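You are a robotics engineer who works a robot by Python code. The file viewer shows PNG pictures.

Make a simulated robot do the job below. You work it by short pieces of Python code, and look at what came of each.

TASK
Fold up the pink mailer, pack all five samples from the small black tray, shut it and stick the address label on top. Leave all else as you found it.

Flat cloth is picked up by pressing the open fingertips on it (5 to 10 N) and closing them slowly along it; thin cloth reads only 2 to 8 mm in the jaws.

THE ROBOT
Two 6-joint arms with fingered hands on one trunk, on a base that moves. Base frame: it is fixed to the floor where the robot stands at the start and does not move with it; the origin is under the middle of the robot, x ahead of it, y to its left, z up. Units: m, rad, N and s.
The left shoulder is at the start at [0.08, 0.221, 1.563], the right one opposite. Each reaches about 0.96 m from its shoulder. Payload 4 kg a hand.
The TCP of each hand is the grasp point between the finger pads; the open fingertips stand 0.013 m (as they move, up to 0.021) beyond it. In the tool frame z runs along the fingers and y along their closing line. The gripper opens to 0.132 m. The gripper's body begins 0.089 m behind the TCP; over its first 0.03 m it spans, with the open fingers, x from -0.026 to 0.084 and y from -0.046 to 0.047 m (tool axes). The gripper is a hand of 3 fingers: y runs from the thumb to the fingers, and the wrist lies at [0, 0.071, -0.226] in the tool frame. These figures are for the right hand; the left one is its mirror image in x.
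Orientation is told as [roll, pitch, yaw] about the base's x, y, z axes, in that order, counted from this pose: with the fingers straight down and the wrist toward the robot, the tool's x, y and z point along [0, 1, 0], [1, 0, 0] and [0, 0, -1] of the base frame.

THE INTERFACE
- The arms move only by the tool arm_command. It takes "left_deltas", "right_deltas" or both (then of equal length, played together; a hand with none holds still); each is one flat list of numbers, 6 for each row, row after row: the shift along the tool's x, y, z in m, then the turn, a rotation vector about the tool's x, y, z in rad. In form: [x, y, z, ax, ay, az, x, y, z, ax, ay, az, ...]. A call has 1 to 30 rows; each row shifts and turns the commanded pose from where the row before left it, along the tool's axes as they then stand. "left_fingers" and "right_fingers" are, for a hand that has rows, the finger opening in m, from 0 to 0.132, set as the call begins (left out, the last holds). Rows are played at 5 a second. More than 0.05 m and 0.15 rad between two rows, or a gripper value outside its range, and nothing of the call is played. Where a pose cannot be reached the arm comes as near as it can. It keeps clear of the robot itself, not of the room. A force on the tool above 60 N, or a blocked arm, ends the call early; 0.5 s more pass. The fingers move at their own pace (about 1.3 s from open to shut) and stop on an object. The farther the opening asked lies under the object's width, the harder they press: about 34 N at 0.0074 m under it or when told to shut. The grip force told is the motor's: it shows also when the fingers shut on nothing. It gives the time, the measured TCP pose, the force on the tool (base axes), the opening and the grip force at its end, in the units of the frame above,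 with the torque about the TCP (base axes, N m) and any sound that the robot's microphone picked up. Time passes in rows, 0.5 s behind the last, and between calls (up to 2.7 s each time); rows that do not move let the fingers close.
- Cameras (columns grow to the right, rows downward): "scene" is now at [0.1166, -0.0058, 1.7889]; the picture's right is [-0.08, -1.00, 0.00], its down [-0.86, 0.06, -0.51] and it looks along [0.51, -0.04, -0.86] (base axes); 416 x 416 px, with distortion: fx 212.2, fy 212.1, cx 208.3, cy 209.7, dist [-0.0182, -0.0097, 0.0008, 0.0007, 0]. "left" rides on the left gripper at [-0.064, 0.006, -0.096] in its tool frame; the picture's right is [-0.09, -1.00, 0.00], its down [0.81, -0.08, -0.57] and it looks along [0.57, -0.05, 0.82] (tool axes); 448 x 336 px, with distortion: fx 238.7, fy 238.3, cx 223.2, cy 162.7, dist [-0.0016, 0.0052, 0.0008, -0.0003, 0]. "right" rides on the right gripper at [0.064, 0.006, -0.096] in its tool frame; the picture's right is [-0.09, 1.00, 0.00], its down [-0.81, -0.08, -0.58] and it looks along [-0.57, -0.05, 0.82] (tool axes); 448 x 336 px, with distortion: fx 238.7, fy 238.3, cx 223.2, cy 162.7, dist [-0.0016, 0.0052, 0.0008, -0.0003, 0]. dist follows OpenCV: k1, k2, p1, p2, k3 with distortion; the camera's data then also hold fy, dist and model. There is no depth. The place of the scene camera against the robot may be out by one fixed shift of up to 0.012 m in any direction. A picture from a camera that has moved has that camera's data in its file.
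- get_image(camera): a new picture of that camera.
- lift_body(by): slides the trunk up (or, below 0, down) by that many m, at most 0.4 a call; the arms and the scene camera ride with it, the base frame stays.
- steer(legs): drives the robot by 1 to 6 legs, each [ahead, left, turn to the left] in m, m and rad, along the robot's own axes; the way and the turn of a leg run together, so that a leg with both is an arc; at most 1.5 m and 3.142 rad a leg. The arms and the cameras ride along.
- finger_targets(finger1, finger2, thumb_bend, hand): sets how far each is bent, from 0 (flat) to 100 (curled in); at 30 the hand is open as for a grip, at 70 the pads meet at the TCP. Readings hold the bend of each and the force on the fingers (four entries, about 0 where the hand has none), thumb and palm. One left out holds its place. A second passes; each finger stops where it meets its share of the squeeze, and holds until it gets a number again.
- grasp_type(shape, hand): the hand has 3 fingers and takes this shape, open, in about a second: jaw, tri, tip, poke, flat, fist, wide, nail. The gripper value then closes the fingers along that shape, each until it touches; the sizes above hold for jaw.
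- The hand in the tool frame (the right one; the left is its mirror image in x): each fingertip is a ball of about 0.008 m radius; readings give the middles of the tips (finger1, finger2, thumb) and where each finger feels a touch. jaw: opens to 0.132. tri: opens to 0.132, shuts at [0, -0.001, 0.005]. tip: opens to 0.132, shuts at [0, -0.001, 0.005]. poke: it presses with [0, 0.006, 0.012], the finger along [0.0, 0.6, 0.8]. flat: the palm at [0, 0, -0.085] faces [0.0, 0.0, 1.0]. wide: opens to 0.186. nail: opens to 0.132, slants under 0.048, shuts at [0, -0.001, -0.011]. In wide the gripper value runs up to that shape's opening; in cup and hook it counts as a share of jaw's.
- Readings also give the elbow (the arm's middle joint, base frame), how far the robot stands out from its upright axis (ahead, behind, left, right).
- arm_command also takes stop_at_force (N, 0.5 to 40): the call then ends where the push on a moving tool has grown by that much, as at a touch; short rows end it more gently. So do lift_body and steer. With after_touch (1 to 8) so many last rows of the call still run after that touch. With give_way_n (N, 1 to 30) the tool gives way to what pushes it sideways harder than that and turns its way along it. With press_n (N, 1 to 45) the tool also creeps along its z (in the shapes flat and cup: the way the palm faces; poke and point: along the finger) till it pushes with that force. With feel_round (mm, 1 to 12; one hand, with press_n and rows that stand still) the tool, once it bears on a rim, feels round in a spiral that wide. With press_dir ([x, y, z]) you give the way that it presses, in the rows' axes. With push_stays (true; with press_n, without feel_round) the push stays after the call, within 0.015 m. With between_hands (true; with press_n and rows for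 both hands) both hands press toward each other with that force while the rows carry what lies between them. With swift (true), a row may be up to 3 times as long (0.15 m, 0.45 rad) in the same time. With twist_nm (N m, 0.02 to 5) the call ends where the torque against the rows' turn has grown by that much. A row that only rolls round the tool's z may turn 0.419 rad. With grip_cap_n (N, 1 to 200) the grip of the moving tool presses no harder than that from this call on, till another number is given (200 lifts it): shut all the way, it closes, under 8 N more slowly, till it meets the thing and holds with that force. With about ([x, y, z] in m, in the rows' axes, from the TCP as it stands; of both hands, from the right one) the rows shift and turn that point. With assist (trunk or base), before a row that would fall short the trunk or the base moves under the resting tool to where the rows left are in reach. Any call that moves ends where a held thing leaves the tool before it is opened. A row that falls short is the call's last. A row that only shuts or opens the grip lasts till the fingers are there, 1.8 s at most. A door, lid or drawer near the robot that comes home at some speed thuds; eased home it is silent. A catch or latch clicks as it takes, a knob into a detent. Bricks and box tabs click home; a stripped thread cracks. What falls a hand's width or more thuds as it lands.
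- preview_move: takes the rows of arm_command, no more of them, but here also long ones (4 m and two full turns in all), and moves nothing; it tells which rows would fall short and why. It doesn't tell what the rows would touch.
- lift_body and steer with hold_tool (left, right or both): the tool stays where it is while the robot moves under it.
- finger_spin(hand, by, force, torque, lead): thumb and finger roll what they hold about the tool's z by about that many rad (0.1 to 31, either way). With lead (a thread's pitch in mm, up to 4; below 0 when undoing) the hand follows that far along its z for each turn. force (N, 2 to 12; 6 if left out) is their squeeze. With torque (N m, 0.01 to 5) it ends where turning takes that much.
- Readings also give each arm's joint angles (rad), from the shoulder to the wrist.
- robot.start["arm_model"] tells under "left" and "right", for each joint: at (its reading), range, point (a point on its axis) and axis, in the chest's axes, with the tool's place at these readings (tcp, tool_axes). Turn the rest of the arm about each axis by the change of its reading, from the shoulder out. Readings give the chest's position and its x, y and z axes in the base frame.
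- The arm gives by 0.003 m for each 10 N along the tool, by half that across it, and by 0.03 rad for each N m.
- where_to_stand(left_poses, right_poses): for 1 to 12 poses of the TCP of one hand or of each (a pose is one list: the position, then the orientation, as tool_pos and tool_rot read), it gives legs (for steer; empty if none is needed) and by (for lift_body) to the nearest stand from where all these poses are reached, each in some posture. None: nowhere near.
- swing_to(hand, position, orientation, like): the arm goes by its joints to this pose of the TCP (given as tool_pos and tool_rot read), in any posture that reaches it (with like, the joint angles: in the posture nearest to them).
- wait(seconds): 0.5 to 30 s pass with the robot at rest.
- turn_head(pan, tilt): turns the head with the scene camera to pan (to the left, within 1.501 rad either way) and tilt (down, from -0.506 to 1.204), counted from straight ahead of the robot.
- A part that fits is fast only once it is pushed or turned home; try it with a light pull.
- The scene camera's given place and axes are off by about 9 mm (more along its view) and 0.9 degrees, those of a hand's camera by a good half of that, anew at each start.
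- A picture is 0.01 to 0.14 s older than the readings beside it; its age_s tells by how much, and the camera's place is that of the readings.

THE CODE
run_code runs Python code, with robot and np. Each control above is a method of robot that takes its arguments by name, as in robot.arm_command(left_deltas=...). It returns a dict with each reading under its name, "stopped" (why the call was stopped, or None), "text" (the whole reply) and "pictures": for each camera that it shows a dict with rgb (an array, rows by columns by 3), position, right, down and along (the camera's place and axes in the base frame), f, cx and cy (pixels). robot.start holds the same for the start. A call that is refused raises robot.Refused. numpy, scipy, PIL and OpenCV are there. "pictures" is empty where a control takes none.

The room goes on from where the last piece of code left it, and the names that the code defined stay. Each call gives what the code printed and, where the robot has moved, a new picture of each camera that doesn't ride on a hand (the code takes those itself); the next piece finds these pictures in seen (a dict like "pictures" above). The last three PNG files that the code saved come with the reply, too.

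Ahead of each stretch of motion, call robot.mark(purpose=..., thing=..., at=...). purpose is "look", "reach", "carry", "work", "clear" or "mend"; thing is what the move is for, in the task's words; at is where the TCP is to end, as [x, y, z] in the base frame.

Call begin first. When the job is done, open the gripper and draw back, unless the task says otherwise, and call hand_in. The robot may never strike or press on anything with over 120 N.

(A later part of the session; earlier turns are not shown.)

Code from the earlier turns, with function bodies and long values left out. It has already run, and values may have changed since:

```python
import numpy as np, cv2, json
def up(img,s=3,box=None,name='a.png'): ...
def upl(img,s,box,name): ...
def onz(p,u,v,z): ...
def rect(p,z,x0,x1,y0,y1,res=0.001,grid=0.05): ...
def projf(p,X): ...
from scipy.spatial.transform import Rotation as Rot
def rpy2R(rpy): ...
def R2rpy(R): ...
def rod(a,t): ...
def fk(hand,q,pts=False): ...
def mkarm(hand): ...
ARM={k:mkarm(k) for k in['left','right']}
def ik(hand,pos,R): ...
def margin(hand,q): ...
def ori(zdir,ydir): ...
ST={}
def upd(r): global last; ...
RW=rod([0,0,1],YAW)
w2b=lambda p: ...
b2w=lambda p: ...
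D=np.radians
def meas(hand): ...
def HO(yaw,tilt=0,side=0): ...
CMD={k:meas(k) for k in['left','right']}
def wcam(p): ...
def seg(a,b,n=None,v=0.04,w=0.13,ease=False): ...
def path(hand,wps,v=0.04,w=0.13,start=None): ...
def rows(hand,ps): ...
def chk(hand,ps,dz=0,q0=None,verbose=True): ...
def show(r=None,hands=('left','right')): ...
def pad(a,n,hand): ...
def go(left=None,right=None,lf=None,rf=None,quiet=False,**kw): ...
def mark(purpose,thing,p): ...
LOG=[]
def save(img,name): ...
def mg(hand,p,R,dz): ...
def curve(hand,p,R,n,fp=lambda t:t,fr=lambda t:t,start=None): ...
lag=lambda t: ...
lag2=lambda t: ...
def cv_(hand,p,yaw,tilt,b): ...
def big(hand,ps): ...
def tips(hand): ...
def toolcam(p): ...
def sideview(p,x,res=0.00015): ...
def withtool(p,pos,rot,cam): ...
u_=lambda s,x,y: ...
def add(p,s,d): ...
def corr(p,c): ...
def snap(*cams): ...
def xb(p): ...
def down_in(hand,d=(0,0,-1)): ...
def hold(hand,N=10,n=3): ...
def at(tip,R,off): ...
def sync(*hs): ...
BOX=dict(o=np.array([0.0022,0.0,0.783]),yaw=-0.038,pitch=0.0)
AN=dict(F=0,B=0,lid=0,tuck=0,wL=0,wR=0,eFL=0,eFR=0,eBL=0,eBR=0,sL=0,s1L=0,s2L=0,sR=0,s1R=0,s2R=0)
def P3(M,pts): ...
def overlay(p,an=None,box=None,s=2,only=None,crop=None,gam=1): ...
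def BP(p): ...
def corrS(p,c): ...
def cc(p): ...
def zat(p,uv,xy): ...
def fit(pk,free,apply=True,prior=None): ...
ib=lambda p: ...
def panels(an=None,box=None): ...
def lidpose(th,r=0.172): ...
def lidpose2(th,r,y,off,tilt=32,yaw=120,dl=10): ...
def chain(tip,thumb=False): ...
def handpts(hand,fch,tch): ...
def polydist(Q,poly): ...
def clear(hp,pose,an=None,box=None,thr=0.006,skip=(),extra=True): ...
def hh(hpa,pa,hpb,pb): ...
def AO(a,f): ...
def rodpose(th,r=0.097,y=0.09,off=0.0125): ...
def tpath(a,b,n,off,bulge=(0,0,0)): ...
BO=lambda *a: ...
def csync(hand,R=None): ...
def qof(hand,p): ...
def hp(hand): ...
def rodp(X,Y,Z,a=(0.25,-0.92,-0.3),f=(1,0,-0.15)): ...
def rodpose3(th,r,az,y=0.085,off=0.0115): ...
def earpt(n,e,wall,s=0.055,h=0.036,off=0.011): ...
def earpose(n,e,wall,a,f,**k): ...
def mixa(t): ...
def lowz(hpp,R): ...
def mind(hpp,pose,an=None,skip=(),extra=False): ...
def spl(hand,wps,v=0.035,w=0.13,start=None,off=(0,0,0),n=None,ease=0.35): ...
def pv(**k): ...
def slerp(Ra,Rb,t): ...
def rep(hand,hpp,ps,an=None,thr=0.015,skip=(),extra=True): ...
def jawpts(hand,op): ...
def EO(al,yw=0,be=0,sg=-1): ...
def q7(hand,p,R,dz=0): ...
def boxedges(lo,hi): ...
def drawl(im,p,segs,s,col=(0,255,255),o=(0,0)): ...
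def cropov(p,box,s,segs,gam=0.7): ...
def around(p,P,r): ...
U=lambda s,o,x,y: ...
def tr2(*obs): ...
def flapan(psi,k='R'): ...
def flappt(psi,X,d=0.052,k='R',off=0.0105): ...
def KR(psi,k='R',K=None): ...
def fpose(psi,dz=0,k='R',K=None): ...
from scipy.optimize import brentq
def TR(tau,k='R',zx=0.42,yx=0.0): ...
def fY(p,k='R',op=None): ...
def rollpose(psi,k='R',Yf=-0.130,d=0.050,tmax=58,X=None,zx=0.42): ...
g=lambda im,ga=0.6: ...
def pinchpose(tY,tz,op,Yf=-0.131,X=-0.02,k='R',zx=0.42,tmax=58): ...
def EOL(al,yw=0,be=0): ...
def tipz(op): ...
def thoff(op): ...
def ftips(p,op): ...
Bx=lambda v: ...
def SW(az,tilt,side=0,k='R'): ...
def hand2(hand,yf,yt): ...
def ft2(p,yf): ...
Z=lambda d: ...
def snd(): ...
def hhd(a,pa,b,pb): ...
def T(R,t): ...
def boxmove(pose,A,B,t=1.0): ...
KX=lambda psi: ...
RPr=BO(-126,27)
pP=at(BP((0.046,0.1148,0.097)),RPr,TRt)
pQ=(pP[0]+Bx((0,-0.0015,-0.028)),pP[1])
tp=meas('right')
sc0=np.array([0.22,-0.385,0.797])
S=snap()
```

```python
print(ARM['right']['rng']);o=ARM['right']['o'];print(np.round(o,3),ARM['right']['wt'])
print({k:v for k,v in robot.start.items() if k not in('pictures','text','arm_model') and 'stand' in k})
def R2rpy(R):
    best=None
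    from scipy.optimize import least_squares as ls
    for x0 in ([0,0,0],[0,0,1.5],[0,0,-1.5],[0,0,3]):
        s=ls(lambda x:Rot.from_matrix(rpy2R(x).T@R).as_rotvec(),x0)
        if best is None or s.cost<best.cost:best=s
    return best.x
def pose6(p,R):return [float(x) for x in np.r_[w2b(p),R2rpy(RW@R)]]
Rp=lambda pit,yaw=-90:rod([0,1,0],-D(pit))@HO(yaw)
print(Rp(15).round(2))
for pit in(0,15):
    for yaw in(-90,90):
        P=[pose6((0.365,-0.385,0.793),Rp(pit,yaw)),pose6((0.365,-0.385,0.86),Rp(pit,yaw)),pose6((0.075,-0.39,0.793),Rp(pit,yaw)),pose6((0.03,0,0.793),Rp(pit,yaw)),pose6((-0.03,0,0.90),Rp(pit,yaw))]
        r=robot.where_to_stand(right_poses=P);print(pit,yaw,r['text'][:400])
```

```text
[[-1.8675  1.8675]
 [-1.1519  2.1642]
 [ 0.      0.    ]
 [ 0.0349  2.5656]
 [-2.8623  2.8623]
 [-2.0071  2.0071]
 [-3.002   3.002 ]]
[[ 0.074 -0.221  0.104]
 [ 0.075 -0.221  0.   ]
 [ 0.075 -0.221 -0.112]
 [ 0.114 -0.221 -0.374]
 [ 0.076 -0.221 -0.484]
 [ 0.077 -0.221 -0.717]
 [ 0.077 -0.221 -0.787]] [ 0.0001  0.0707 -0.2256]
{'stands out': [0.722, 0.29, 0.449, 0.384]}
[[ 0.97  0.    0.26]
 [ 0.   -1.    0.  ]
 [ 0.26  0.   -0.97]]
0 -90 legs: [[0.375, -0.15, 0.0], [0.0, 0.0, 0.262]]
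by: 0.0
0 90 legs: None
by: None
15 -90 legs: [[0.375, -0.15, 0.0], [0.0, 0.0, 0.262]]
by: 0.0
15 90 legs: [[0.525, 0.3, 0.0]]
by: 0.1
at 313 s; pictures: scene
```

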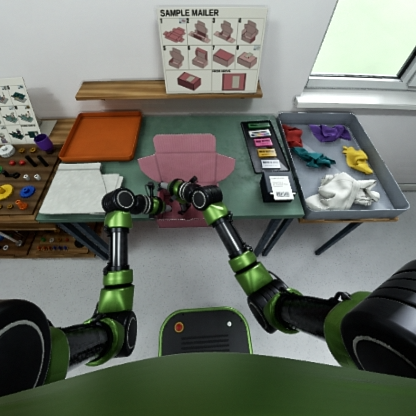

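```python
def baseW():
    x,y,h=ST['robot x, y, heading'];p=b2w((x,y,0));return p[0],p[1],h+0.287
def afterlegs(legs):
    x,y,h=baseW()
    for a,l,t in legs:
        x+=a*np.cos(h)-l*np.sin(h);y+=a*np.sin(h)+l*np.cos(h);h+=t
    return round(x,3),round(y,3),round(np.degrees(h),1)
print(baseW())
for X in(0.2,0.3,0.35,0.4,0.45,0.5,0.55,0.6):
    for Y in(-0.385,-0.1):
        r=robot.where_to_stand(right_poses=[pose6((X,Y,0.82),Rp(15))])
        print(X,Y,r.get('legs'),r.get('by'),afterlegs(r['legs']) if r.get('legs') is not None else None)
```

```text
(np.float64(-0.7138638767676244), np.float64(-0.05982487314067566), 0.023999999999999966)
0.2 -0.385 [[0.3, 0.0, 0.0]] 0.0 (np.float64(-0.414), np.float64(-0.053), np.float64(1.4))
0.2 -0.1 [[0.225, 0.075, 0.0]] -0.1 (np.float64(-0.491), np.float64(0.021), np.float64(1.4))
0.3 -0.385 [[0.375, -0.075, 0.0]] 0.0 (np.float64(-0.337), np.float64(-0.126), np.float64(1.4))
0.3 -0.1 [[0.375, 0.0, 0.0]] 0.0 (np.float64(-0.339), np.float64(-0.051), np.float64(1.4))
0.35 -0.385 [[0.45, 0.0, 0.0]] 0.0 (np.float64(-0.264), np.float64(-0.049), np.float64(1.4))
0.35 -0.1 [[0.375, 0.075, 0.0]] -0.1 (np.float64(-0.341), np.float64(0.024), np.float64(1.4))
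0.4 -0.385 [[0.45, -0.075, 0.0]] -0.1 (np.float64(-0.262), np.float64(-0.124), np.float64(1.4))
0.4 -0.1 [[0.45, 0.0, 0.0]] -0.1 (np.float64(-0.264), np.float64(-0.049), np.float64(1.4))
0.45 -0.385 [[0.45, -0.075, 0.0]] -0.2 (np.float64(-0.262), np.float64(-0.124), np.float64(1.4))
0.45 -0.1 [[0.45, 0.075, 0.0]] -0.2 (np.float64(-0.266), np.float64(0.026), np.float64(1.4))
0.5 -0.385 [[0.45, -0.075, 0.0], [0.0, 0.0, 0.524]] -0.1 (np.float64(-0.262), np.float64(-0.124), np.float64(31.4))
0.5 -0.1 [[0.45, 0.0, 0.0], [0.0, 0.0, 0.262]] -0.2 (np.float64(-0.264), np.float64(-0.049), np.float64(16.4))
0.55 -0.385 [[0.45, -0.075, 0.0], [0.0, 0.0, 0.524]] -0.2 (np.float64(-0.262), np.float64(-0.124), np.float64(31.4))
0.55 -0.1 [[0.45, 0.0, 0.0], [0.0, 0.0, 0.524]] -0.2 (np.float64(-0.264), np.float64(-0.049), np.float64(31.4))
0.6 -0.385 [[0.45, -0.075, 0.0], [0.0, 0.0, 0.524]] -0.2 (np.float64(-0.262), np.float64(-0.124), np.float64(31.4))
0.6 -0.1 [[0.45, 0.0, 0.0], [0.0, 0.0, 0.524]] -0.2 (np.float64(-0.264), np.float64(-0.049), np.float64(31.4))
at 313 s; pictures: scene
```

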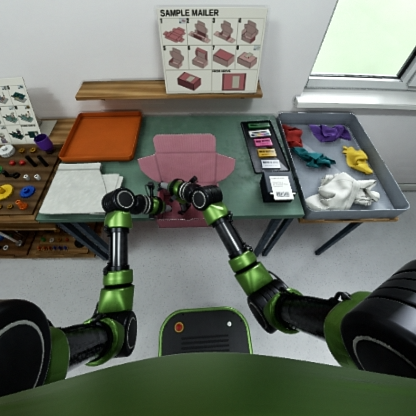

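```python
def qs(hand,p,R,st):
    """st=(Xb,Yb,head deg,cz) in W; returns q, joint margin, reach slack"""
    Cw=rod([0,0,1],D(st[2]));cp=np.array([st[0],st[1],st[3]])
    pos=Cw.T@(np.array(p)-cp);Rc=Cw.T@R
    s=ik(hand,pos,Rc);A=ARM[hand];d=np.linalg.norm(pos+Rc@A['wt']-A['o'][1])
    if not s:return None,-9,0.72-d
    q=s[0] if s[0][5]<0 else s[1]
    g_=A['rng'];m=np.minimum(q-g_[:,0],g_[:,1]-q);m[2]=9
    return q,m.min(),0.72-d
def score(hand,poses,st):
    o=[qs(hand,p,R,st) for p,R in poses];return min(x[1] for x in o),min(x[2] for x in o)
res=[]
for pit in(15,20):
  R_=Rp(pit)
  for bx in(-0.03,0.03,0.1):
    P=[((0.365,-0.385,0.792),R_),((0.075,-0.39,0.792),R_),((0.075,-0.39,0.89),R_),((bx-0.04,-0.25,0.91),R_),((bx-0.04,-0.13,0.91),R_),((bx-0.04,0,0.90),R_),((bx+0.02,0,0.795),R_),((bx-0.03,0,0.795),R_)]
    best=[]
    for Xb in(-0.46,-0.43,-0.40,-0.37,-0.34):
      for Yb in(-0.2,-0.12,-0.06,0.0):
        for hd in(0,15,30):
          for cz in(1.15,1.2,1.25,1.31):
            m,sl=score('right',P,(Xb,Yb,hd,cz));best.append((round(min(m,sl*12),2),round(m,2),round(sl,3),Xb,Yb,hd,cz))
    best.sort(reverse=True);print(pit,bx,best[:3],[b for b in best if b[5]==0][:2])
```

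```text
15 -0.03 [(np.float64(0.03), np.float64(0.03), np.float64(0.019), -0.4, -0.2, 0, 1.31), (np.float64(0.01), np.float64(0.01), np.float64(0.013), -0.46, -0.2, 15, 1.31), (np.float64(-0.02), np.float64(-0.02), np.float64(0.015), -0.43, -0.2, 0, 1.25)] [(np.float64(0.03), np.float64(0.03), np.float64(0.019), -0.4, -0.2, 0, 1.31), (np.float64(-0.02), np.float64(-0.02), np.float64(0.015), -0.43, -0.2, 0, 1.25)]
15 0.03 [(np.float64(0.09), np.float64(0.09), np.float64(0.019), -0.4, -0.2, 0, 1.31), (np.float64(0.08), np.float64(0.08), np.float64(0.046), -0.37, -0.2, 0, 1.31), (np.float64(0.05), np.float64(0.05), np.float64(0.013), -0.46, -0.2, 15, 1.31)] [(np.float64(0.09), np.float64(0.09), np.float64(0.019), -0.4, -0.2, 0, 1.31), (np.float64(0.08), np.float64(0.08), np.float64(0.046), -0.37, -0.2, 0, 1.31)]
15 0.1 [(np.float64(0.09), np.float64(0.09), np.float64(0.019), -0.4, -0.2, 0, 1.31), (np.float64(0.08), np.float64(0.08), np.float64(0.046), -0.37, -0.2, 0, 1.31), (np.float64(0.07), np.float64(0.07), np.float64(0.073), -0.34, -0.2, 0, 1.31)] [(np.float64(0.09), np.float64(0.09), np.float64(0.019), -0.4, -0.2, 0, 1.31), (np.float64(0.08), np.float64(0.08), np.float64(0.046), -0.37, -0.2, 0, 1.31)]
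20 -0.03 [(np.float64(0.06), np.float64(0.06), np.float64(0.007), -0.43, -0.2, 0, 1.31), (np.float64(0.03), np.float64(0.03), np.float64(0.002), -0.46, -0.2, 0, 1.25), (np.float64(-0.0), np.float64(-0.0), np.float64(0.034), -0.4, -0.2, 0, 1.31)] [(np.float64(0.06), np.float64(0.06), np.float64(0.007), -0.43, -0.2, 0, 1.31), (np.float64(0.03), np.float64(0.03), np.float64(0.002), -0.46, -0.2, 0, 1.25)]
20 0.03 [(np.float64(0.13), np.float64(0.13), np.float64(0.034), -0.4, -0.2, 0, 1.31), (np.float64(0.12), np.float64(0.12), np.float64(0.027), -0.46, -0.2, 15, 1.31), (np.float64(0.08), np.float64(0.18), np.float64(0.007), -0.43, -0.2, 0, 1.31)] [(np.float64(0.13), np.float64(0.13), np.float64(0.034), -0.4, -0.2, 0, 1.31), (np.float64(0.08), np.float64(0.18), np.float64(0.007), -0.43, -0.2, 0, 1.31)]
20 0.1 [(np.float64(0.17), np.float64(0.17), np.float64(0.034), -0.4, -0.2, 0, 1.31), (np.float64(0.16), np.float64(0.16), np.float64(0.06), -0.37, -0.2, 0, 1.31), (np.float64(0.15), np.float64(0.15), np.float64(0.087), -0.34, -0.2, 0, 1.31)] [(np.float64(0.17), np.float64(0.17), np.float64(0.034), -0.4, -0.2, 0, 1.31), (np.float64(0.16), np.float64(0.16), np.float64(0.06), -0.37, -0.2, 0, 1.31)]
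at 313 s; pictures: none, as the robot has not moved
```

```python
p=S['scene']
for z in(0.2,0.3,0.4):
    print(z,[ (onz(p,*u_(3,x,y),z)[:2]-np.array(baseW()[:2])).round(3) for x,y in((620,921),(530,935),(705,925),(477,1050),(757,1050))])
print('feet',[onz(p,*u_(3,x,y),0.0).round(3) for x,y in((765,760),(795,765),(320,778),(950,760))])
print('leg tops',[onz(p,*u_(3,x,y),0.6).round(3) for x,y in((830,660),(870,660),(185,672),(230,672))])
res=[]
for pit in(15,22):
  R_=Rp(pit)
  for bx in(-0.03,0.03,0.1):
    P=[((0.365,-0.385,0.792),R_),((0.075,-0.39,0.792),R_),((0.07,-0.39,0.84),R_),((bx-0.04,-0.25,0.90),R_),((bx-0.04,-0.13,0.90),R_),((bx-0.04,0,0.89),R_),((bx+0.02,0,0.795),R_),((bx-0.03,0,0.795),R_)]
    best=[]
    for Xb in(-0.46,-0.43,-0.40,-0.37,-0.34,-0.31):
      for Yb in(-0.28,-0.2,-0.12,-0.06):
        for hd in(-10,0,15):
          for cz in(1.25,1.31,1.37,1.43):
            m,sl=score('right',P,(Xb,Yb,hd,cz));best.append((float(round(min(m,sl*12),2)),float(round(m,2)),float(round(sl,3)),Xb,Yb,hd,cz))
    best.sort(reverse=True);print(pit,bx,best[:2],[b for b in best if b[4]>-0.13][:2])
    st=best[0][3:];print([ (float(round(qs('right',p_,R,st)[0][5],2))) for p_,R in P])
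upl(g(p['rgb']),5,(200,190,416,360),'a.png')
```

```text
0.2 [array([ 0.251, -0.01 ]), array([0.233, 0.162]), array([ 0.236, -0.172]), array([0.051, 0.25 ]), array([ 0.03 , -0.242])]
0.3 [array([ 0.239, -0.01 ]), array([0.223, 0.149]), array([ 0.226, -0.16 ]), array([0.055, 0.231]), array([ 0.035, -0.224])]
0.4 [array([ 0.228, -0.009]), array([0.214, 0.137]), array([ 0.216, -0.147]), array([0.059, 0.211]), array([ 0.041, -0.207])]
feet [array([-0.087, -0.448,  0.   ]), array([-0.103, -0.52 ,  0.   ]), array([-0.088,  0.657,  0.   ]), array([-0.108, -0.915,  0.   ])]
leg tops [array([-0.125, -0.433,  0.6  ]), array([-0.128, -0.5  ,  0.6  ]), array([-0.104,  0.635,  0.6  ]), array([-0.107,  0.559,  0.6  ])]
15 -0.03 [(0.23, 0.23, 0.03, -0.37, -0.28, 15, 1.43), (0.22, 0.22, 0.034, -0.31, -0.28, -10, 1.37)] [(0.17, 0.17, 0.015, -0.37, -0.12, 15, 1.43), (0.16, 0.16, 0.024, -0.31, -0.12, 0, 1.43)]
[-1.17, -1.3, -1.4, -1.07, -1.12, -1.07, -0.78, -0.79]
15 0.03 [(0.35, 0.35, 0.03, -0.37, -0.28, 15, 1.43), (0.34, 0.34, 0.032, -0.31, -0.28, 0, 1.43)] [(0.24, 0.24, 0.024, -0.31, -0.12, 0, 1.43), (0.19, 0.2, 0.015, -0.37, -0.12, 15, 1.43)]
[-1.17, -1.3, -1.4, -1.18, -1.15, -1.06, -0.78, -0.78]
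15 0.1 [(0.42, 0.42, 0.042, -0.34, -0.28, 0, 1.37), (0.41, 0.41, 0.053, -0.34, -0.28, 15, 1.43)] [(0.26, 0.26, 0.024, -0.31, -0.12, 0, 1.43), (0.19, 0.2, 0.015, -0.37, -0.12, 15, 1.43)]
[-1.25, -1.39, -1.5, -1.44, -1.34, -1.17, -0.88, -0.91]
22 -0.03 [(0.25, 0.25, 0.021, -0.4, -0.28, 15, 1.43), (0.24, 0.24, 0.026, -0.34, -0.28, -10, 1.37)] [(0.19, 0.19, 0.016, -0.34, -0.12, 0, 1.43), (0.17, 0.17, 0.039, -0.31, -0.12, 0, 1.43)]
[-1.05, -1.19, -1.29, -0.99, -1.05, -1.01, -0.71, -0.73]
22 0.03 [(0.34, 0.34, 0.045, -0.37, -0.28, 15, 1.43), (0.31, 0.34, 0.026, -0.34, -0.28, -10, 1.37)] [(0.23, 0.23, 0.039, -0.31, -0.12, 0, 1.43), (0.23, 0.23, 0.03, -0.37, -0.12, 15, 1.43)]
[-1.11, -1.17, -1.27, -1.04, -1.05, -1.0, -0.7, -0.72]
22 0.1 [(0.47, 0.47, 0.047, -0.31, -0.28, 0, 1.43), (0.44, 0.44, 0.045, -0.37, -0.28, 15, 1.43)] [(0.34, 0.34, 0.039, -0.31, -0.12, 0, 1.43), (0.27, 0.27, 0.03, -0.37, -0.12, 15, 1.43)]
[-1.08, -1.09, -1.19, -1.12, -1.07, -0.95, -0.63, -0.66]
at 313 s; pictures: a.png
```

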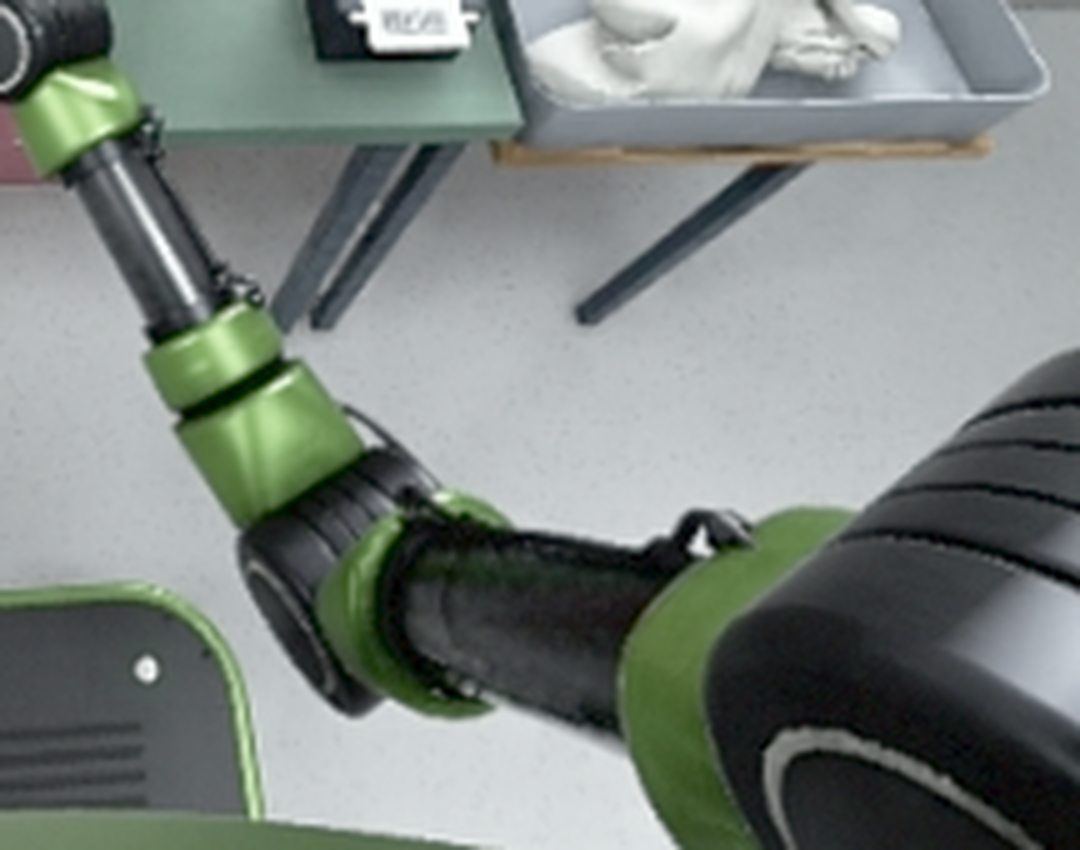

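```python
for st in((-0.40,-0.15,0,1.31),(-0.38,-0.15,0,1.36),(-0.42,-0.15,10,1.33),(-0.40,-0.06,10,1.31),(-0.44,-0.18,15,1.31)):
  for pit in(15,20):
    R_=Rp(pit);bx=0.03
    P=[((0.365,-0.385,0.792),R_),((0.22,-0.385,0.792),R_),((0.075,-0.39,0.792),R_),((0.07,-0.39,0.84),R_),((bx-0.04,-0.25,0.90),R_),((bx-0.04,-0.13,0.90),R_),((bx-0.04,0,0.89),R_),((bx+0.02,0,0.795),R_),((bx-0.03,0,0.795),R_)]
    o=[qs('right',p_,R,st) for p_,R in P]
    print(st,pit,'slack %.3f'%o[0][2],'q7',[float(round(x[0][6],2)) for x in o if x[0] is not None],'q4',[float(round(x[0][3],2)) for x in o if x[0] is not None])
```

```text
(-0.4, -0.15, 0, 1.31) 15 slack 0.015 q7 [1.22, 1.43, 1.43, 1.53, 1.96, 2.23, 2.41, 2.22, 2.31] q4 [0.63, 1.49, 1.96, 2.08, 2.42, 2.3, 2.03, 1.71, 1.82]
(-0.4, -0.15, 0, 1.31) 20 slack 0.029 q7 [1.2, 1.37, 1.36, 1.46, 1.89, 2.19, 2.39, 2.21, 2.31] q4 [0.79, 1.55, 1.99, 2.11, 2.46, 2.33, 2.06, 1.74, 1.85]
(-0.38, -0.15, 0, 1.36) 15 slack 0.010 q7 [1.14, 1.34, 1.32, 1.42, 1.86, 2.19, 2.41, 2.2, 2.31] q4 [0.56, 1.44, 1.88, 2.02, 2.37, 2.25, 1.98, 1.63, 1.74]
(-0.38, -0.15, 0, 1.36) 20 slack 0.023 q7 [1.12, 1.28, 1.24, 1.34, 1.8, 2.16, 2.4, 2.2, 2.32] q4 [0.73, 1.49, 1.91, 2.05, 2.39, 2.27, 2.0, 1.66, 1.76]
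(-0.42, -0.15, 10, 1.33) 15 slack 0.019 q7 [1.2, 1.37, 1.35, 1.45, 1.88, 2.19, 2.41, 2.21, 2.3] q4 [0.69, 1.5, 1.94, 2.07, 2.43, 2.33, 2.07, 1.74, 1.85]
(-0.42, -0.15, 10, 1.33) 20 slack 0.033 q7 [1.17, 1.31, 1.27, 1.37, 1.81, 2.15, 2.39, 2.2, 2.3] q4 [0.83, 1.55, 1.97, 2.1, 2.46, 2.35, 2.09, 1.77, 1.87]
(-0.4, -0.06, 10, 1.31) 15 slack 0.027 q7 [1.13, 1.27, 1.21, 1.32, 1.68, 2.01, 2.32, 2.1, 2.18] q4 [0.77, 1.51, 1.93, 2.05, 2.51, 2.5, 2.32, 2.0, 2.1]
(-0.4, -0.06, 10, 1.31) 20 slack 0.040 q7 [1.1, 1.21, 1.13, 1.24, 1.58, 1.95, 2.29, 2.08, 2.17] q4 [0.89, 1.57, 1.96, 2.08, 2.54, 2.53, 2.35, 2.03, 2.12]
(-0.44, -0.18, 15, 1.31) 15 slack 0.029 q7 [1.27, 1.44, 1.43, 1.53, 1.97, 2.25, 2.44, 2.25, 2.35] q4 [0.79, 1.55, 2.0, 2.12, 2.46, 2.33, 2.05, 1.74, 1.84]
(-0.44, -0.18, 15, 1.31) 20 slack 0.043 q7 [1.24, 1.38, 1.35, 1.46, 1.91, 2.22, 2.42, 2.24, 2.34] q4 [0.91, 1.6, 2.03, 2.15, 2.49, 2.36, 2.07, 1.77, 1.87]
at 313 s; pictures: none, as the robot has not moved
```

```python
AN.update(wL=-9.)
STN=baseW();STN=(STN[0],STN[1],np.degrees(STN[2]),1.3118)
def wingpt(k,th,s,h,off=0.0092,an=None):
    """centre of a ball touching the wing's outer (back) face"""
    nm='w'+k;M,_=panels({**(an or{}),nm:th})[nm];sg=1 if k=='L' else -1
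    return P3(M,[(s,-sg*h,-off-0.0012)])[0]
print([ib(wingpt('L',t,0.05,0.055)).round(3) for t in(0,45,90,130)],[ib(wingpt('R',t,0.05,0.055)).round(3) for t in(0,90)])
def hhd(hpa,pa,hpb,pb):return float(hh(hpa,pa,hpb,pb).split()[-1])
def cl2(hpp,pose,an,ign=()):
    """min clearance in mm to the panels, ignoring (panel,linkprefix) pairs"""
    pts,nm=hpp;Wp=pts[:,:3]@pose[1].T+pose[0];best=(99,'')
    for n,(M,poly) in panels(an).items():
        Q=(Wp-M[:3,3])@M[:3,:3];Q[:,2]+=0.0012;d=(polydist(Q,poly)-pts[:,3]-0.0012)*1000
        for pn,ln in ign:
            if pn==n:d[[x.startswith(ln) for x in nm]]=99
        i=d.argmin()
        if d[i]<best[0]:best=(round(float(d[i]),1),n+'/'+nm[i])
    return best
WK=[(-9,0.056,0.062,0),(20,0.054,0.06,8),(50,0.05,0.058,12),(90,0.047,0.058,0),(130,0.056,0.06,-10)]
def wingposes(k,al,yw,be,op,al2=None,yw2=None):
    out=[]
    for i,(t,s,h,fl) in enumerate(WK):
        u=i/(len(WK)-1);a=al+(0 if al2 is None else (al2-al)*u);y=yw+(0 if yw2 is None else (yw2-yw)*u)
        R=EOL(a,y,be) if k=='L' else EO(a,y,be);an={'lid':AN['lid']+fl,'w'+k:t}
        out.append((at(wingpt(k,t,s,h,an=an),R,thoff(op)),an))
    return out
for al in(50,65,80):
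  for yw in(-10,5,20):
    for be in(-10,-25):
      for op in(0.04,0.06):
        hpL=jawpts('left',op);W_=wingposes('L',al,yw,be,op)
        c=[cl2(hpL,p_,an,ign=[('wL','thd')]) for p_,an in W_];m=[qs('left',*p_,STN)[1] for p_,an in W_]
        print(al,yw,be,op,min(c),'thd %.0f'%min(cl2(hpL,p_,an)[0] for p_,an in W_),'ik %.2f'%min(m))
```

```text
[array([0.098, 0.156, 0.13 ]), array([0.06 , 0.149, 0.134]), array([0.038, 0.117, 0.137]), array([0.043, 0.082, 0.136])] [array([ 0.098, -0.156,  0.13 ]), array([ 0.038, -0.117,  0.137])]
50 -10 -10 0.04 (1.5, 'wL/thm') thd -0 ik -0.08
50 -10 -10 0.06 (-1.2, 'wL/thm') thd -1 ik -0.08
50 -10 -25 0.04 (-2.5, 'wL/thm') thd -2 ik -0.06
50 -10 -25 0.06 (-5.2, 'wL/thm') thd -5 ik -0.05
50 5 -10 0.04 (5.5, 'wL/thm') thd -0 ik -0.13
50 5 -10 0.06 (2.9, 'wL/thm') thd -0 ik -0.13
50 5 -25 0.04 (1.4, 'wL/thm') thd -0 ik 0.16
50 5 -25 0.06 (-1.1, 'wL/thm') thd -1 ik 0.17
50 20 -10 0.04 (1.3, 'wL/thm') thd 0 ik 0.04
50 20 -10 0.06 (4.0, 'wL/thm') thd -0 ik 0.04
50 20 -25 0.04 (4.9, 'wL/thm') thd -0 ik 0.30
50 20 -25 0.06 (2.7, 'wL/thm') thd 0 ik 0.31
65 -10 -10 0.04 (2.6, 'wL/thm') thd -0 ik -0.11
65 -10 -10 0.06 (0.3, 'wL/thm') thd -0 ik -0.11
65 -10 -25 0.04 (-0.4, 'wL/thm') thd -0 ik 0.16
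65 -10 -25 0.06 (-2.6, 'wL/thm') thd -3 ik 0.17
65 5 -10 0.04 (6.3, 'wL/thm') thd -0 ik -0.08
65 5 -10 0.06 (4.5, 'wL/thm') thd 0 ik -0.08
65 5 -25 0.04 (3.7, 'wL/thm') thd -0 ik 0.26
65 5 -25 0.06 (1.7, 'wL/thm') thd 0 ik 0.26
65 20 -10 0.04 (1.3, 'wL/thm') thd -0 ik 0.07
65 20 -10 0.06 (4.0, 'wL/thm') thd 0 ik 0.06
65 20 -25 0.04 (4.1, 'wL/thm') thd -0 ik 0.35
65 20 -25 0.06 (5.8, 'wL/thm') thd 0 ik 0.35
80 -10 -10 0.04 (4.1, 'wL/thm') thd -0 ik -0.07
80 -10 -10 0.06 (2.0, 'wL/thm') thd -0 ik -0.07
80 -10 -25 0.04 (2.2, 'wL/thm') thd -0 ik 0.33
80 -10 -25 0.06 (0.4, 'wL/thm') thd -1 ik 0.34
80 5 -10 0.04 (5.9, 'wL/thm') thd -0 ik 0.01
80 5 -10 0.06 (6.3, 'wL/thm') thd -0 ik 0.00
80 5 -25 0.04 (6.4, 'wL/thm') thd -0 ik 0.34
80 5 -25 0.06 (4.6, 'wL/thm') thd -0 ik 0.35
80 20 -10 0.04 (0.5, 'wL/thm') thd -0 ik -9.00
80 20 -10 0.06 (3.2, 'wL/thm') thd 0 ik -9.00
80 20 -25 0.04 (2.4, 'wL/thm') thd -0 ik -9.00
80 20 -25 0.06 (4.9, 'wL/thm') thd -0 ik -9.00
at 313 s; pictures: none, as the robot has not moved
```

```python
def tuckpt(tau,t,Y,an=None):
    M,_=panels({**(an or{}),'tuck':tau})['tuck'];return P3(M,[(t,Y,-0.0012)])[0]
print([ib(tuckpt(t,0.05,-0.08)).round(3) for t in(0,45,90,130)])
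ST2=(-0.40,-0.12,1.4,1.3118);dB=np.array([ST2[0]-STN[0],ST2[1]-STN[1],0])
PAD=np.array([0,0,0.005])
for sg in(-1,1):
 for al in(0,30,50,70,85):
  o=[]
  for tau in(0,15,30,60,90,110,130):
    R=rod([0,0,1],BOX['yaw'])@rod([0,1,0],D(6-tau))@ori(np.array([0,np.sin(D(al)),-np.cos(D(al))]),np.array([float(sg),0,0]))
    p_=at(tuckpt(tau,0.05,-0.08),R,PAD);q,m,sl=qs('right',*p_,STN)
    c=cl2(jawpts('right',0.002),p_,{'tuck':tau,'wR':55},ign=[('tuck','thd'),('tuck','f1d'),('tuck','f2d')])
    wz=(p_[0]+R@ARM['right']['wt'])[2]
    o.append('%d:%.2f/%s/%.2f'%(tau,m,('%.0f'%c[0] if c[0]>5 else '%.0f%s'%c),wz))
  print(sg,al,'  '.join(o))
```

```text
[array([ 0.104, -0.08 ,  0.276]), array([ 0.067, -0.08 ,  0.266]), array([ 0.048, -0.08 ,  0.232]), array([ 0.056, -0.08 ,  0.199])]
-1 0 0:0.12/15/1.29  15:0.12/15/1.27  30:0.15/15/1.24  60:0.41/15/1.12  90:0.58/15/0.97  110:0.08/15/0.87  130:-0.15/-43F/wrist/0.79
-1 30 0:0.35/15/1.26  15:0.31/15/1.24  30:0.22/15/1.21  60:-0.09/15/1.10  90:0.13/15/0.97  110:0.02/15/0.88  130:0.06/6/0.81
-1 50 0:0.48/15/1.21  15:0.35/15/1.19  30:0.16/15/1.16  60:0.41/15/1.07  90:0.58/15/0.96  110:0.37/4wR/f1p/0.89  130:0.33/-9wR/f1p/0.84
-1 70 0:0.51/15/1.14  15:0.28/15/1.12  30:-0.04/15/1.10  60:0.65/15/1.03  90:0.63/-3wR/f1p/0.95  110:0.49/-10wR/f1p/0.91  130:0.15/-10wR/f1m/0.88
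-1 85 0:0.46/15/1.09  15:0.14/15/1.07  30:-0.05/15/1.04  60:0.72/9/0.99  90:0.56/-10wR/f1p/0.95  110:0.27/-10wR/f1p/0.92  130:-0.01/-9wR/f2p/0.91
1 0 0:-0.65/15/1.28  15:-0.69/15/1.30  30:-0.63/15/1.29  60:-0.25/15/1.23  90:0.41/15/1.11  110:0.57/15/1.01  130:0.88/-4F/wrist/0.91
1 30 0:-0.56/15/1.25  15:-0.55/15/1.27  30:-0.49/15/1.27  60:-0.15/15/1.21  90:0.36/15/1.11  110:0.49/15/1.02  130:0.76/15/0.93
1 50 0:-0.45/15/1.20  15:-0.43/15/1.22  30:-0.38/15/1.22  60:-0.11/15/1.18  90:0.43/15/1.10  110:0.57/15/1.03  130:0.77/-4wR/thp/0.96
1 70 0:-0.36/15/1.13  15:-0.34/15/1.15  30:-0.31/15/1.16  60:-0.12/15/1.14  90:0.25/7/1.09  110:0.57/-8wR/thp/1.05  130:0.84/-8wR/thp/1.00
1 85 0:-0.32/15/1.07  15:-0.32/15/1.09  30:-0.29/15/1.10  60:-0.16/15/1.11  90:0.12/-7wR/thp/1.09  110:0.36/-9wR/thp/1.06  130:0.63/-8wR/thm/1.03
at 313 s; pictures: none, as the robot has not moved
```

```python
def TK(al,be,yw=0,sg=-1,k='R'):
    m=1 if k=='R' else -1
    return rod([0,0,1],BOX['yaw']+m*D(yw))@rod([0,1,0],D(be))@ori(np.array([0,m*np.sin(D(al)),-np.cos(D(al))]),np.array([float(sg),0,0]))
for al,yw in((50,0),(50,20),(70,0)):
  print(al,yw)
  for tau in(0,15,30,45,60,90,110):
    R=TK(al,6-tau,yw);p_=at(tuckpt(tau,0.05,-0.08),R,PAD);q,m,sl=qs('right',*p_,STN);print(tau,q.round(2))
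print('wing')
for p_,an in wingposes('R',65,15,-25,0.06):print(qs('right',*p_,STN)[0].round(2))
print('sg+1')
for al,be,tau in((30,-30,0),(30,-45,20),(30,-60,50),(30,-80,90),(30,-105,130)):
    R=TK(al,be,0,1);p_=at(tuckpt(tau,0.05,-0.08),R,PAD);print(tau,[qs('right',*p_,STN[:3]+(z,))[0].round(2) for z in(1.31,1.5)])
```

```text
50 0
0 [ 0.    0.57  0.    1.72  0.6  -1.47 -2.52]
15 [-0.    0.42  0.    1.9   0.61 -1.29 -2.65]
30 [-0.01  0.28  0.    2.02  0.67 -1.06 -2.84]
45 [-0.01  0.13  0.    2.07  0.84 -0.8   3.13]
60 [-0.02  0.02  0.    2.05  1.25 -0.6   2.59]
90 [-0.02 -0.06  0.    1.81  2.28 -0.82  1.27]
110 [-0.01  0.02  0.    1.52  2.5  -1.23  0.84]
50 20
0 [ 0.02  0.71  0.    1.45  0.84 -1.57 -2.82]
15 [ 0.04  0.57  0.    1.65  0.93 -1.42 -2.95]
30 [ 0.06  0.43  0.    1.78  1.06 -1.25  3.14]
45 [ 0.08  0.3   0.    1.84  1.27 -1.09  2.84]
60 [ 0.1   0.19  0.    1.83  1.57 -1.    2.44]
90 [ 0.09  0.13  0.    1.59  2.19 -1.19  1.58]
110 [ 0.07  0.22  0.    1.28  2.42 -1.54  1.15]
70 0
0 [ 0.08  0.45  0.    1.68  0.9  -1.24 -2.49]
15 [ 0.08  0.35  0.    1.78  1.   -1.08 -2.72]
30 [ 0.08  0.26  0.    1.83  1.18 -0.94 -3.04]
45 [ 0.09  0.18  0.    1.84  1.45 -0.85  2.83]
60 [ 0.09  0.13  0.    1.8   1.78 -0.86  2.35]
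90 [ 0.09  0.12  0.    1.58  2.23 -1.19  1.56]
110 [ 0.08  0.21  0.    1.34  2.33 -1.52  1.17]
wing
[ 0.28  0.35  0.    1.3   1.53 -1.27  2.62]
[ 0.3   0.24  0.    1.44  1.51 -1.29  2.66]
[ 0.29  0.16  0.    1.54  1.51 -1.27  2.68]
[ 0.22  0.14  0.    1.59  1.49 -1.21  2.71]
[ 0.13  0.15  0.    1.6   1.46 -1.13  2.75]
sg+1
0 [array([-0.11,  0.7 ,  0.  ,  1.66,  0.68, -2.42,  0.35]), array([-0.11,  0.47,  0.  ,  1.45,  0.48, -2.05,  0.05])]
20 [array([-0.13,  0.53,  0.  ,  1.92,  0.52, -2.3 ,  0.2 ]), array([-0.13,  0.28,  0.  ,  1.69,  0.4 , -1.86, -0.04])]
50 [array([-0.17,  0.32,  0.  ,  2.13,  0.37, -2.07,  0.04]), array([-0.17,  0.07,  0.  ,  1.83,  0.33, -1.55, -0.15])]
90 [array([-0.2 ,  0.03,  0.  ,  2.21,  0.24, -1.55, -0.15]), array([-0.2 , -0.11,  0.  ,  1.78,  0.29, -1.  , -0.31])]
130 [array([-0.22, -0.15,  0.  ,  2.01,  0.23, -0.78, -0.39]), array([-0.22, -0.1 ,  0.  ,  1.4 ,  0.66, -0.26, -0.87])]
at 313 s; pictures: none, as the robot has not moved
```

```python
def tuckball(tau,t,Y,an=None,off=0.0104):
    M,_=panels({**(an or{}),'tuck':tau})['tuck'];return P3(M,[(t,Y,-off)])[0]
def liddist(pW,an=None):
    M,_=panels(an)['lid'];return ((pW-M[:3,3])@M[:3,:3])
def tuckposes(k,al,yw,op,Y=0.09,bmin=-108,KS=((0,0.052),(20,0.052),(45,0.052),(70,0.052),(90,0.053),(110,0.055),(130,0.058)),gap=0.0):
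    m=1 if k=='R' else -1;out=[]
    for tau,t in KS:
        c=tuckball(tau,t,-m*Y)
        def pose(be):
            R=rod([0,0,1],BOX['yaw'])@rod([0,0,1],m*D(yw))@rod([0,1,0],D(be))@ori(np.array([0,m*np.sin(D(al)),-np.cos(D(al))]),np.array([-1.,0,0]))
            return at(c,R,thoff(op))
        def f(be):
            p_=pose(be);return min(liddist(p_[0]+p_[1]@np.array([x,op/2+0.008,tipz(op)]))[2] for x in(0.012,-0.012))-0.008-gap
        be=bmin if f(bmin)>0 else brentq(f,bmin,-30)
        out.append((pose(be),{'tuck':tau},be,f(be)))
    return out
for al,yw,op in((90,0,0.06),(90,-8,0.06),(90,-15,0.06),(82,0,0.06),(82,-8,0.06),(90,-8,0.075),(90,-8,0.045)):
    hpR=jawpts('right',op);print(al,yw,op)
    for p_,an,be,gp in tuckposes('R',al,yw,op):
        q,m,sl=qs('right',*p_,STN)
        print('  ',an['tuck'],'be %.0f gap %.0f'%(be,gp*1000),cl2(hpR,p_,an,ign=[('tuck','thd'),('lid','f1d'),('lid','f2d')]),'m %.2f'%m,q[4:].round(2),'wz %.2f'%(p_[0]+p_[1]@ARM['right']['wt'])[2],'h %.3f'%liddist(p_[0]+p_[1]@np.array([0.012,op/2+0.008,0.005]))[0])
```

```text
90 0 0.06
   0 be -61 gap 0 (-0.8, 'wR/f1p') m 0.68 [ 2.18 -1.29  2.06] wz 0.96 h 0.127
   20 be -75 gap -0 (-1.3, 'wR/f1p') m 0.55 [ 2.25 -1.46  1.83] wz 0.96 h 0.125
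   45 be -91 gap -0 (-2.9, 'wR/f1p') m 0.34 [ 2.27 -1.66  1.58] wz 0.95 h 0.120
   70 be -104 gap 0 (-5.3, 'wR/f1p') m 0.17 [ 2.25 -1.84  1.36] wz 0.94 h 0.110
   90 be -108 gap 3 (-2.8, 'wR/f1p') m 0.09 [ 2.23 -1.91  1.27] wz 0.92 h 0.096
   110 be -108 gap 5 (-0.6, 'wR/f1p') m 0.06 [ 2.21 -1.95  1.22] wz 0.90 h 0.076
   130 be -108 gap 1 (-4.7, 'wR/f1p') m 0.01 [ 2.18 -2.    1.14] wz 0.88 h 0.056
90 -8 0.06
   0 be -61 gap -0 (2.7, 'tuck/thm') m 0.67 [ 2.19 -1.14  2.01] wz 0.96 h 0.127
   20 be -75 gap -0 (3.1, 'wR/f1m') m 0.61 [ 2.25 -1.31  1.78] wz 0.96 h 0.125
   45 be -91 gap 0 (0.7, 'wR/f1m') m 0.48 [ 2.27 -1.52  1.53] wz 0.95 h 0.120
   70 be -104 gap -0 (-1.2, 'wR/f1m') m 0.31 [ 2.25 -1.7   1.33] wz 0.94 h 0.110
   90 be -108 gap 3 (1.7, 'wR/f1m') m 0.24 [ 2.23 -1.77  1.24] wz 0.92 h 0.096
   110 be -108 gap 6 (4.0, 'wR/f1m') m 0.20 [ 2.22 -1.8   1.2 ] wz 0.90 h 0.076
   130 be -108 gap 2 (-0.2, 'wR/f1m') m 0.16 [ 2.21 -1.85  1.14] wz 0.88 h 0.056
90 -15 0.06
   0 be -60 gap 0 (0.9, 'tuck/thm') m 0.66 [ 2.2  -1.    1.95] wz 0.96 h 0.128
   20 be -75 gap -0 (1.8, 'tuck/thm') m 0.60 [ 2.26 -1.18  1.72] wz 0.96 h 0.125
   45 be -92 gap -0 (2.4, 'wR/f1d') m 0.59 [ 2.27 -1.4   1.47] wz 0.95 h 0.120
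   70 be -105 gap 0 (1.1, 'wR/f1d') m 0.42 [ 2.24 -1.59  1.27] wz 0.94 h 0.111
   90 be -108 gap 4 (4.9, 'wR/f1d') m 0.36 [ 2.23 -1.65  1.2 ] wz 0.92 h 0.096
   110 be -108 gap 7 (7.2, 'wR/f1d') m 0.32 [ 2.23 -1.68  1.16] wz 0.90 h 0.076
   130 be -108 gap 2 (3.1, 'wR/f1d') m 0.28 [ 2.22 -1.72  1.1 ] wz 0.88 h 0.056
82 0 0.06
   0 be -61 gap 0 (3.0, 'tuck/thm') m 0.76 [ 2.1  -1.15  2.06] wz 0.98 h 0.127
   20 be -75 gap -0 (3.1, 'wR/f1d') m 0.65 [ 2.21 -1.31  1.81] wz 0.96 h 0.126
   45 be -91 gap -0 (0.7, 'wR/f1m') m 0.48 [ 2.27 -1.52  1.53] wz 0.95 h 0.120
   70 be -104 gap 0 (-1.4, 'wR/f1m') m 0.29 [ 2.28 -1.72  1.31] wz 0.93 h 0.110
   90 be -108 gap 3 (1.2, 'wR/f1m') m 0.22 [ 2.27 -1.79  1.22] wz 0.91 h 0.096
   110 be -108 gap 5 (3.5, 'wR/f1m') m 0.18 [ 2.26 -1.83  1.17] wz 0.89 h 0.076
   130 be -108 gap 1 (-0.7, 'wR/f1m') m 0.13 [ 2.24 -1.88  1.11] wz 0.87 h 0.056
82 -8 0.06
   0 be -61 gap -0 (1.0, 'tuck/thm') m 0.76 [ 2.11 -0.99  2.01] wz 0.98 h 0.127
   20 be -75 gap -0 (1.9, 'tuck/thm') m 0.65 [ 2.21 -1.16  1.74] wz 0.96 h 0.125
   45 be -92 gap -0 (2.6, 'wR/f1d') m 0.59 [ 2.28 -1.39  1.46] wz 0.95 h 0.120
   70 be -105 gap 0 (1.2, 'wR/f1d') m 0.42 [ 2.28 -1.58  1.24] wz 0.93 h 0.110
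   90 be -108 gap 4 (4.6, 'wR/f1m') m 0.35 [ 2.27 -1.65  1.16] wz 0.91 h 0.096
   110 be -108 gap 6 (6.8, 'wR/f1m') m 0.32 [ 2.27 -1.69  1.12] wz 0.89 h 0.076
   130 be -108 gap 2 (2.7, 'wR/f1m') m 0.27 [ 2.26 -1.74  1.07] wz 0.87 h 0.056
90 -8 0.075
   0 be -65 gap 0 (1.6, 'tuck/thm') m 0.64 [ 2.22 -1.2   1.92] wz 0.95 h 0.112
   20 be -76 gap 0 (2.3, 'tuck/thm') m 0.60 [ 2.26 -1.34  1.74] wz 0.95 h 0.111
   45 be -90 gap 0 (1.2, 'wR/f1m') m 0.49 [ 2.27 -1.52  1.53] wz 0.94 h 0.105
   70 be -101 gap 0 (-0.0, 'wR/f1m') m 0.33 [ 2.26 -1.67  1.36] wz 0.93 h 0.094
   90 be -106 gap -0 (-0.6, 'wR/f1m') m 0.24 [ 2.24 -1.76  1.25] wz 0.91 h 0.081
   110 be -108 gap -0 (-0.8, 'wR/f1m') m 0.19 [ 2.22 -1.82  1.18] wz 0.89 h 0.062
   130 be -105 gap 0 (-0.5, 'wR/f1m') m 0.18 [ 2.22 -1.83  1.16] wz 0.87 h 0.040
90 -8 0.045
   0 be -55 gap 0 (2.5, 'tuck/f1d') m 0.72 [ 2.14 -1.06  2.14] wz 0.98 h 0.143
   20 be -73 gap -0 (3.7, 'wR/f1m') m 0.62 [ 2.24 -1.27  1.83] wz 0.96 h 0.140
   45 be -93 gap -0 (-0.0, 'wR/f1m') m 0.47 [ 2.27 -1.53  1.52] wz 0.95 h 0.136
   70 be -108 gap 2 (-0.8, 'wR/f1m') m 0.28 [ 2.24 -1.73  1.29] wz 0.94 h 0.127
   90 be -108 gap 10 (6.9, 'wR/f1m') m 0.25 [ 2.24 -1.75  1.26] wz 0.93 h 0.110
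   110 be -108 gap 12 (9.1, 'wR/f1m') m 0.22 [ 2.23 -1.79  1.22] wz 0.91 h 0.090
   130 be -108 gap 8 (5.0, 'wR/f1m') m 0.18 [ 2.21 -1.83  1.16] wz 0.89 h 0.070
at 313 s; pictures: none, as the robot has not moved
```

```python
OPW=0.06
hpL=jawpts('left',OPW)
TPL=tuckposes('L',90,-13,OPW,bmin=-104)
WPL=wingposes('L',65,15,-25,OPW)
for p_,an,be,gp in TPL:
    q,m,sl=qs('left',*p_,STN);print(an,'be %.0f gap %.0f'%(be,gp*1000),cl2(hpL,p_,an,ign=[('tuck','thd'),('lid','f1d'),('lid','f2d')]),'m %.2f'%m,q.round(2))
Lnow=meas('left');hpLn=hp('left')
def anchor(k,x,y,yaw,tilt,op,side=0,z=0.0):
    R=BO(yaw,tilt,side);h=jawpts(k,op);return (BP((x,y,z-lowz(h,R))),R),h
res=[]
for op in(0.02,):
 for yaw in(-139,-120,-100):
  for tilt in(0,12,24):
   for x in(0.0,0.015,0.03,0.045):
    for y in(-0.02,0,0.02,0.04):
      A_,h=anchor('right',x,y,yaw,tilt,op);q,m,sl=qs('right',*A_,STN)
      if m<0.08:continue
      c=min([cl2(h,A_,{'wL':t,'tuck':tt},ign=[('base','')]) for t,tt in((90,70),(115,70),(135,135))])
      d=min([hhd(h,A_,hpL,p_[0]) for p_ in TPL[3:]+WPL[2:]]+[hhd(h,A_,hpLn,Lnow)])
      res.append((min(c[0],d),y,x,yaw,tilt,op,c,d,round(float(m),2)))
for y in(-0.02,0,0.02,0.04):
    print(y);[print('  ',r) for r in sorted([r for r in res if r[1]==y],reverse=True)[:4]]
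```

```text
{'tuck': 0} be -61 gap 0 (1.4, 'tuck/thm') m 0.68 [ 0.23  0.37  0.    1.27  2.18 -1.25  2.07]
{'tuck': 20} be -75 gap -0 (2.2, 'tuck/thm') m 0.58 [ 0.24  0.39  0.    1.21  2.25 -1.42  1.84]
{'tuck': 45} be -91 gap 0 (2.2, 'wL/f1d') m 0.36 [ 0.25  0.43  0.    1.13  2.27 -1.64  1.58]
{'tuck': 70} be -104 gap 1 (1.6, 'wL/f1d') m 0.19 [ 0.25  0.46  0.    1.05  2.25 -1.82  1.38]
{'tuck': 90} be -104 gap 8 (8.4, 'tuck/thm') m 0.16 [ 0.26  0.43  0.    1.04  2.25 -1.85  1.35]
{'tuck': 110} be -104 gap 11 (10.1, 'tuck/thm') m 0.12 [ 0.26  0.44  0.    0.98  2.23 -1.89  1.31]
{'tuck': 130} be -104 gap 7 (7.4, 'wL/f1d') m 0.07 [ 0.26  0.47  0.    0.86  2.21 -1.94  1.24]
-0.02
   (24.4, -0.02, 0.0, -139, 12, 0.02, (24.4, 'F/f2p'), 73.0, 0.17)
   (21.2, -0.02, 0.0, -120, 12, 0.02, (21.2, 'tuck/wrist'), 63.0, 0.59)
   (19.0, -0.02, 0.0, -120, 24, 0.02, (19.0, 's1R/cam'), 68.0, 0.77)
   (17.9, -0.02, 0.015, -120, 24, 0.02, (17.9, 'lid/cam'), 77.0, 0.79)
0
   (29.2, 0, 0.0, -120, 24, 0.02, (29.2, 's1R/cam'), 52.0, 0.74)
   (24.9, 0, 0.015, -139, 24, 0.02, (24.9, 's1R/cam'), 69.0, 0.26)
   (24.4, 0, 0.0, -139, 12, 0.02, (24.4, 'F/f2p'), 57.0, 0.12)
   (22.8, 0, 0.03, -139, 24, 0.02, (22.8, 'B/thm'), 72.0, 0.28)
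0.02
   (33.0, 0.02, 0.015, -139, 24, 0.02, (33.0, 'F/f2p'), 53.0, 0.2)
   (30.9, 0.02, 0.0, -120, 24, 0.02, (30.9, 'F/f2p'), 37.0, 0.7)
   (22.8, 0.02, 0.03, -139, 24, 0.02, (22.8, 'B/thm'), 54.0, 0.23)
   (21.2, 0.02, 0.0, -120, 12, 0.02, (21.2, 'tuck/wrist'), 35.0, 0.52)
0.04
   (31.7, 0.04, 0.015, -139, 24, 0.02, (31.7, 'wL/palm'), 34.0, 0.14)
   (23.0, 0.04, 0.0, -120, 24, 0.02, (30.9, 'F/f2p'), 23.0, 0.67)
   (21.8, 0.04, 0.03, -139, 24, 0.02, (21.8, 'wL/palm'), 38.0, 0.17)
   (20.9, 0.04, 0.0, -120, 12, 0.02, (20.9, 'wL/palm'), 22.0, 0.49)
at 313 s; pictures: none, as the robot has not moved
```

```python
p0=csync('right',RPr);csync('left')
print(ib(p0).round(4),ib(meas('right')[0]).round(4),ib(CMD['left'][0]).round(4))
pm=meas('right')[0]
up1=(pm+Bx((-0.004,-0.008,0.012)),RPr)
mark('clear','mailer',up1[0])
r=go(right=spl('right',[(pm+[0,0,0.004],RPr),up1],n=3),left=[CMD['left']]*3,lf=0.0,grip_cap_n=25)
print(ST['left_grip_force'],ST['left_opening'])
```

```text
[0.0138 0.0687 0.0478] [0.0149 0.068  0.0575] [-0.015   0.1165  0.0284]
left W [-0.1733  0.1067  0.8106] err [ 1.1 -0.2 -0.3] 0.005 F [ 0.5 -0.3  0.6] open 0.0116 grip 17.0 ff [10.0, 10.2, 0.1, 0.1, 20.2, 0.1]
right W [-0.1486  0.0496  0.8525] err [ 1.1 -0.3  0.5] 0.003 F [-0.7 -0.1 -0.1] open 0.0978 grip 0.2 ff [0.0, 0.0, 0.1, 0.0, 0.1, 0.0]
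  > left joints allow a turn about the tool's z of: [0.698, -1.222]
  > right joints allow a turn about the tool's z of: [0.175, -1.92]
t 314.7
17.0 0.0116
at 315 s; pictures: scene
```

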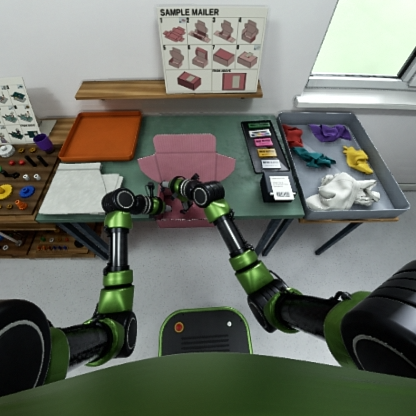

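```python
x,y,h=baseW();d=np.array([-0.395-x,-0.115-y]);leg=[float(d[0]*np.cos(h)+d[1]*np.sin(h)),float(-d[0]*np.sin(h)+d[1]*np.cos(h)),0.0]
L0=meas('left');R0_=meas('right');B0=dict(o=BOX['o'].copy(),yaw=BOX['yaw'])
mark('carry','mailer',L0[0]+[d[0],d[1],0])
r=upd(robot.steer(legs=[leg]));print(r['stopped'],baseW())
L1=meas('left');dR=L1[1]@L0[1].T;dyaw=np.arctan2(dR[1,0],dR[0,0])
BOX['o']=L1[0]+rod([0,0,1],dyaw)@(B0['o']-L0[0]);BOX['o'][2]=0.7825;BOX['yaw']=B0['yaw']+dyaw
csync('left',meas('left')[1]);csync('right',meas('right')[1]);show();print(BOX,ST['chest position'],ST['stands out'])
S=snap()
save(overlay(S['scene'],s=5,crop=(90,120,330,330),gam=0.8),'a.png')
save(overlay(S['left'],s=2,gam=0.7),'b.png');save(overlay(S['right'],s=2,gam=0.6),'c.png')
```

```text
None (np.float64(-0.3925792559588503), np.float64(-0.11190713914132337), 0.022999999999999965)
left W [0.1451 0.0522 0.8119] err [ 0.6 -0.2  0.4] 0.000 F [-0.1  0.6  2.1] open 0.011 grip 21.5 ff [7.5, 8.2, 0.0, 0.0, 16.2, 0.0]
right W [ 0.169  -0.0039  0.8507] err [ 0.4  0.3 -1.3] 0.000 F [ 1.2 -0.2  0.2] open 0.0999 grip 0.1 ff [0.0, 0.0, 0.0, 0.0, 0.0, 0.0]
t 317.8
{'o': array([ 0.1566, -0.0644,  0.7825]), 'yaw': np.float64(-0.020866851825938438), 'pitch': 0.0} [0.2222, 0.1524, 1.3112] [0.615, 0.29, 0.294, 0.316]
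at 318 s; pictures: scene, a.png, b.png, c.png
```

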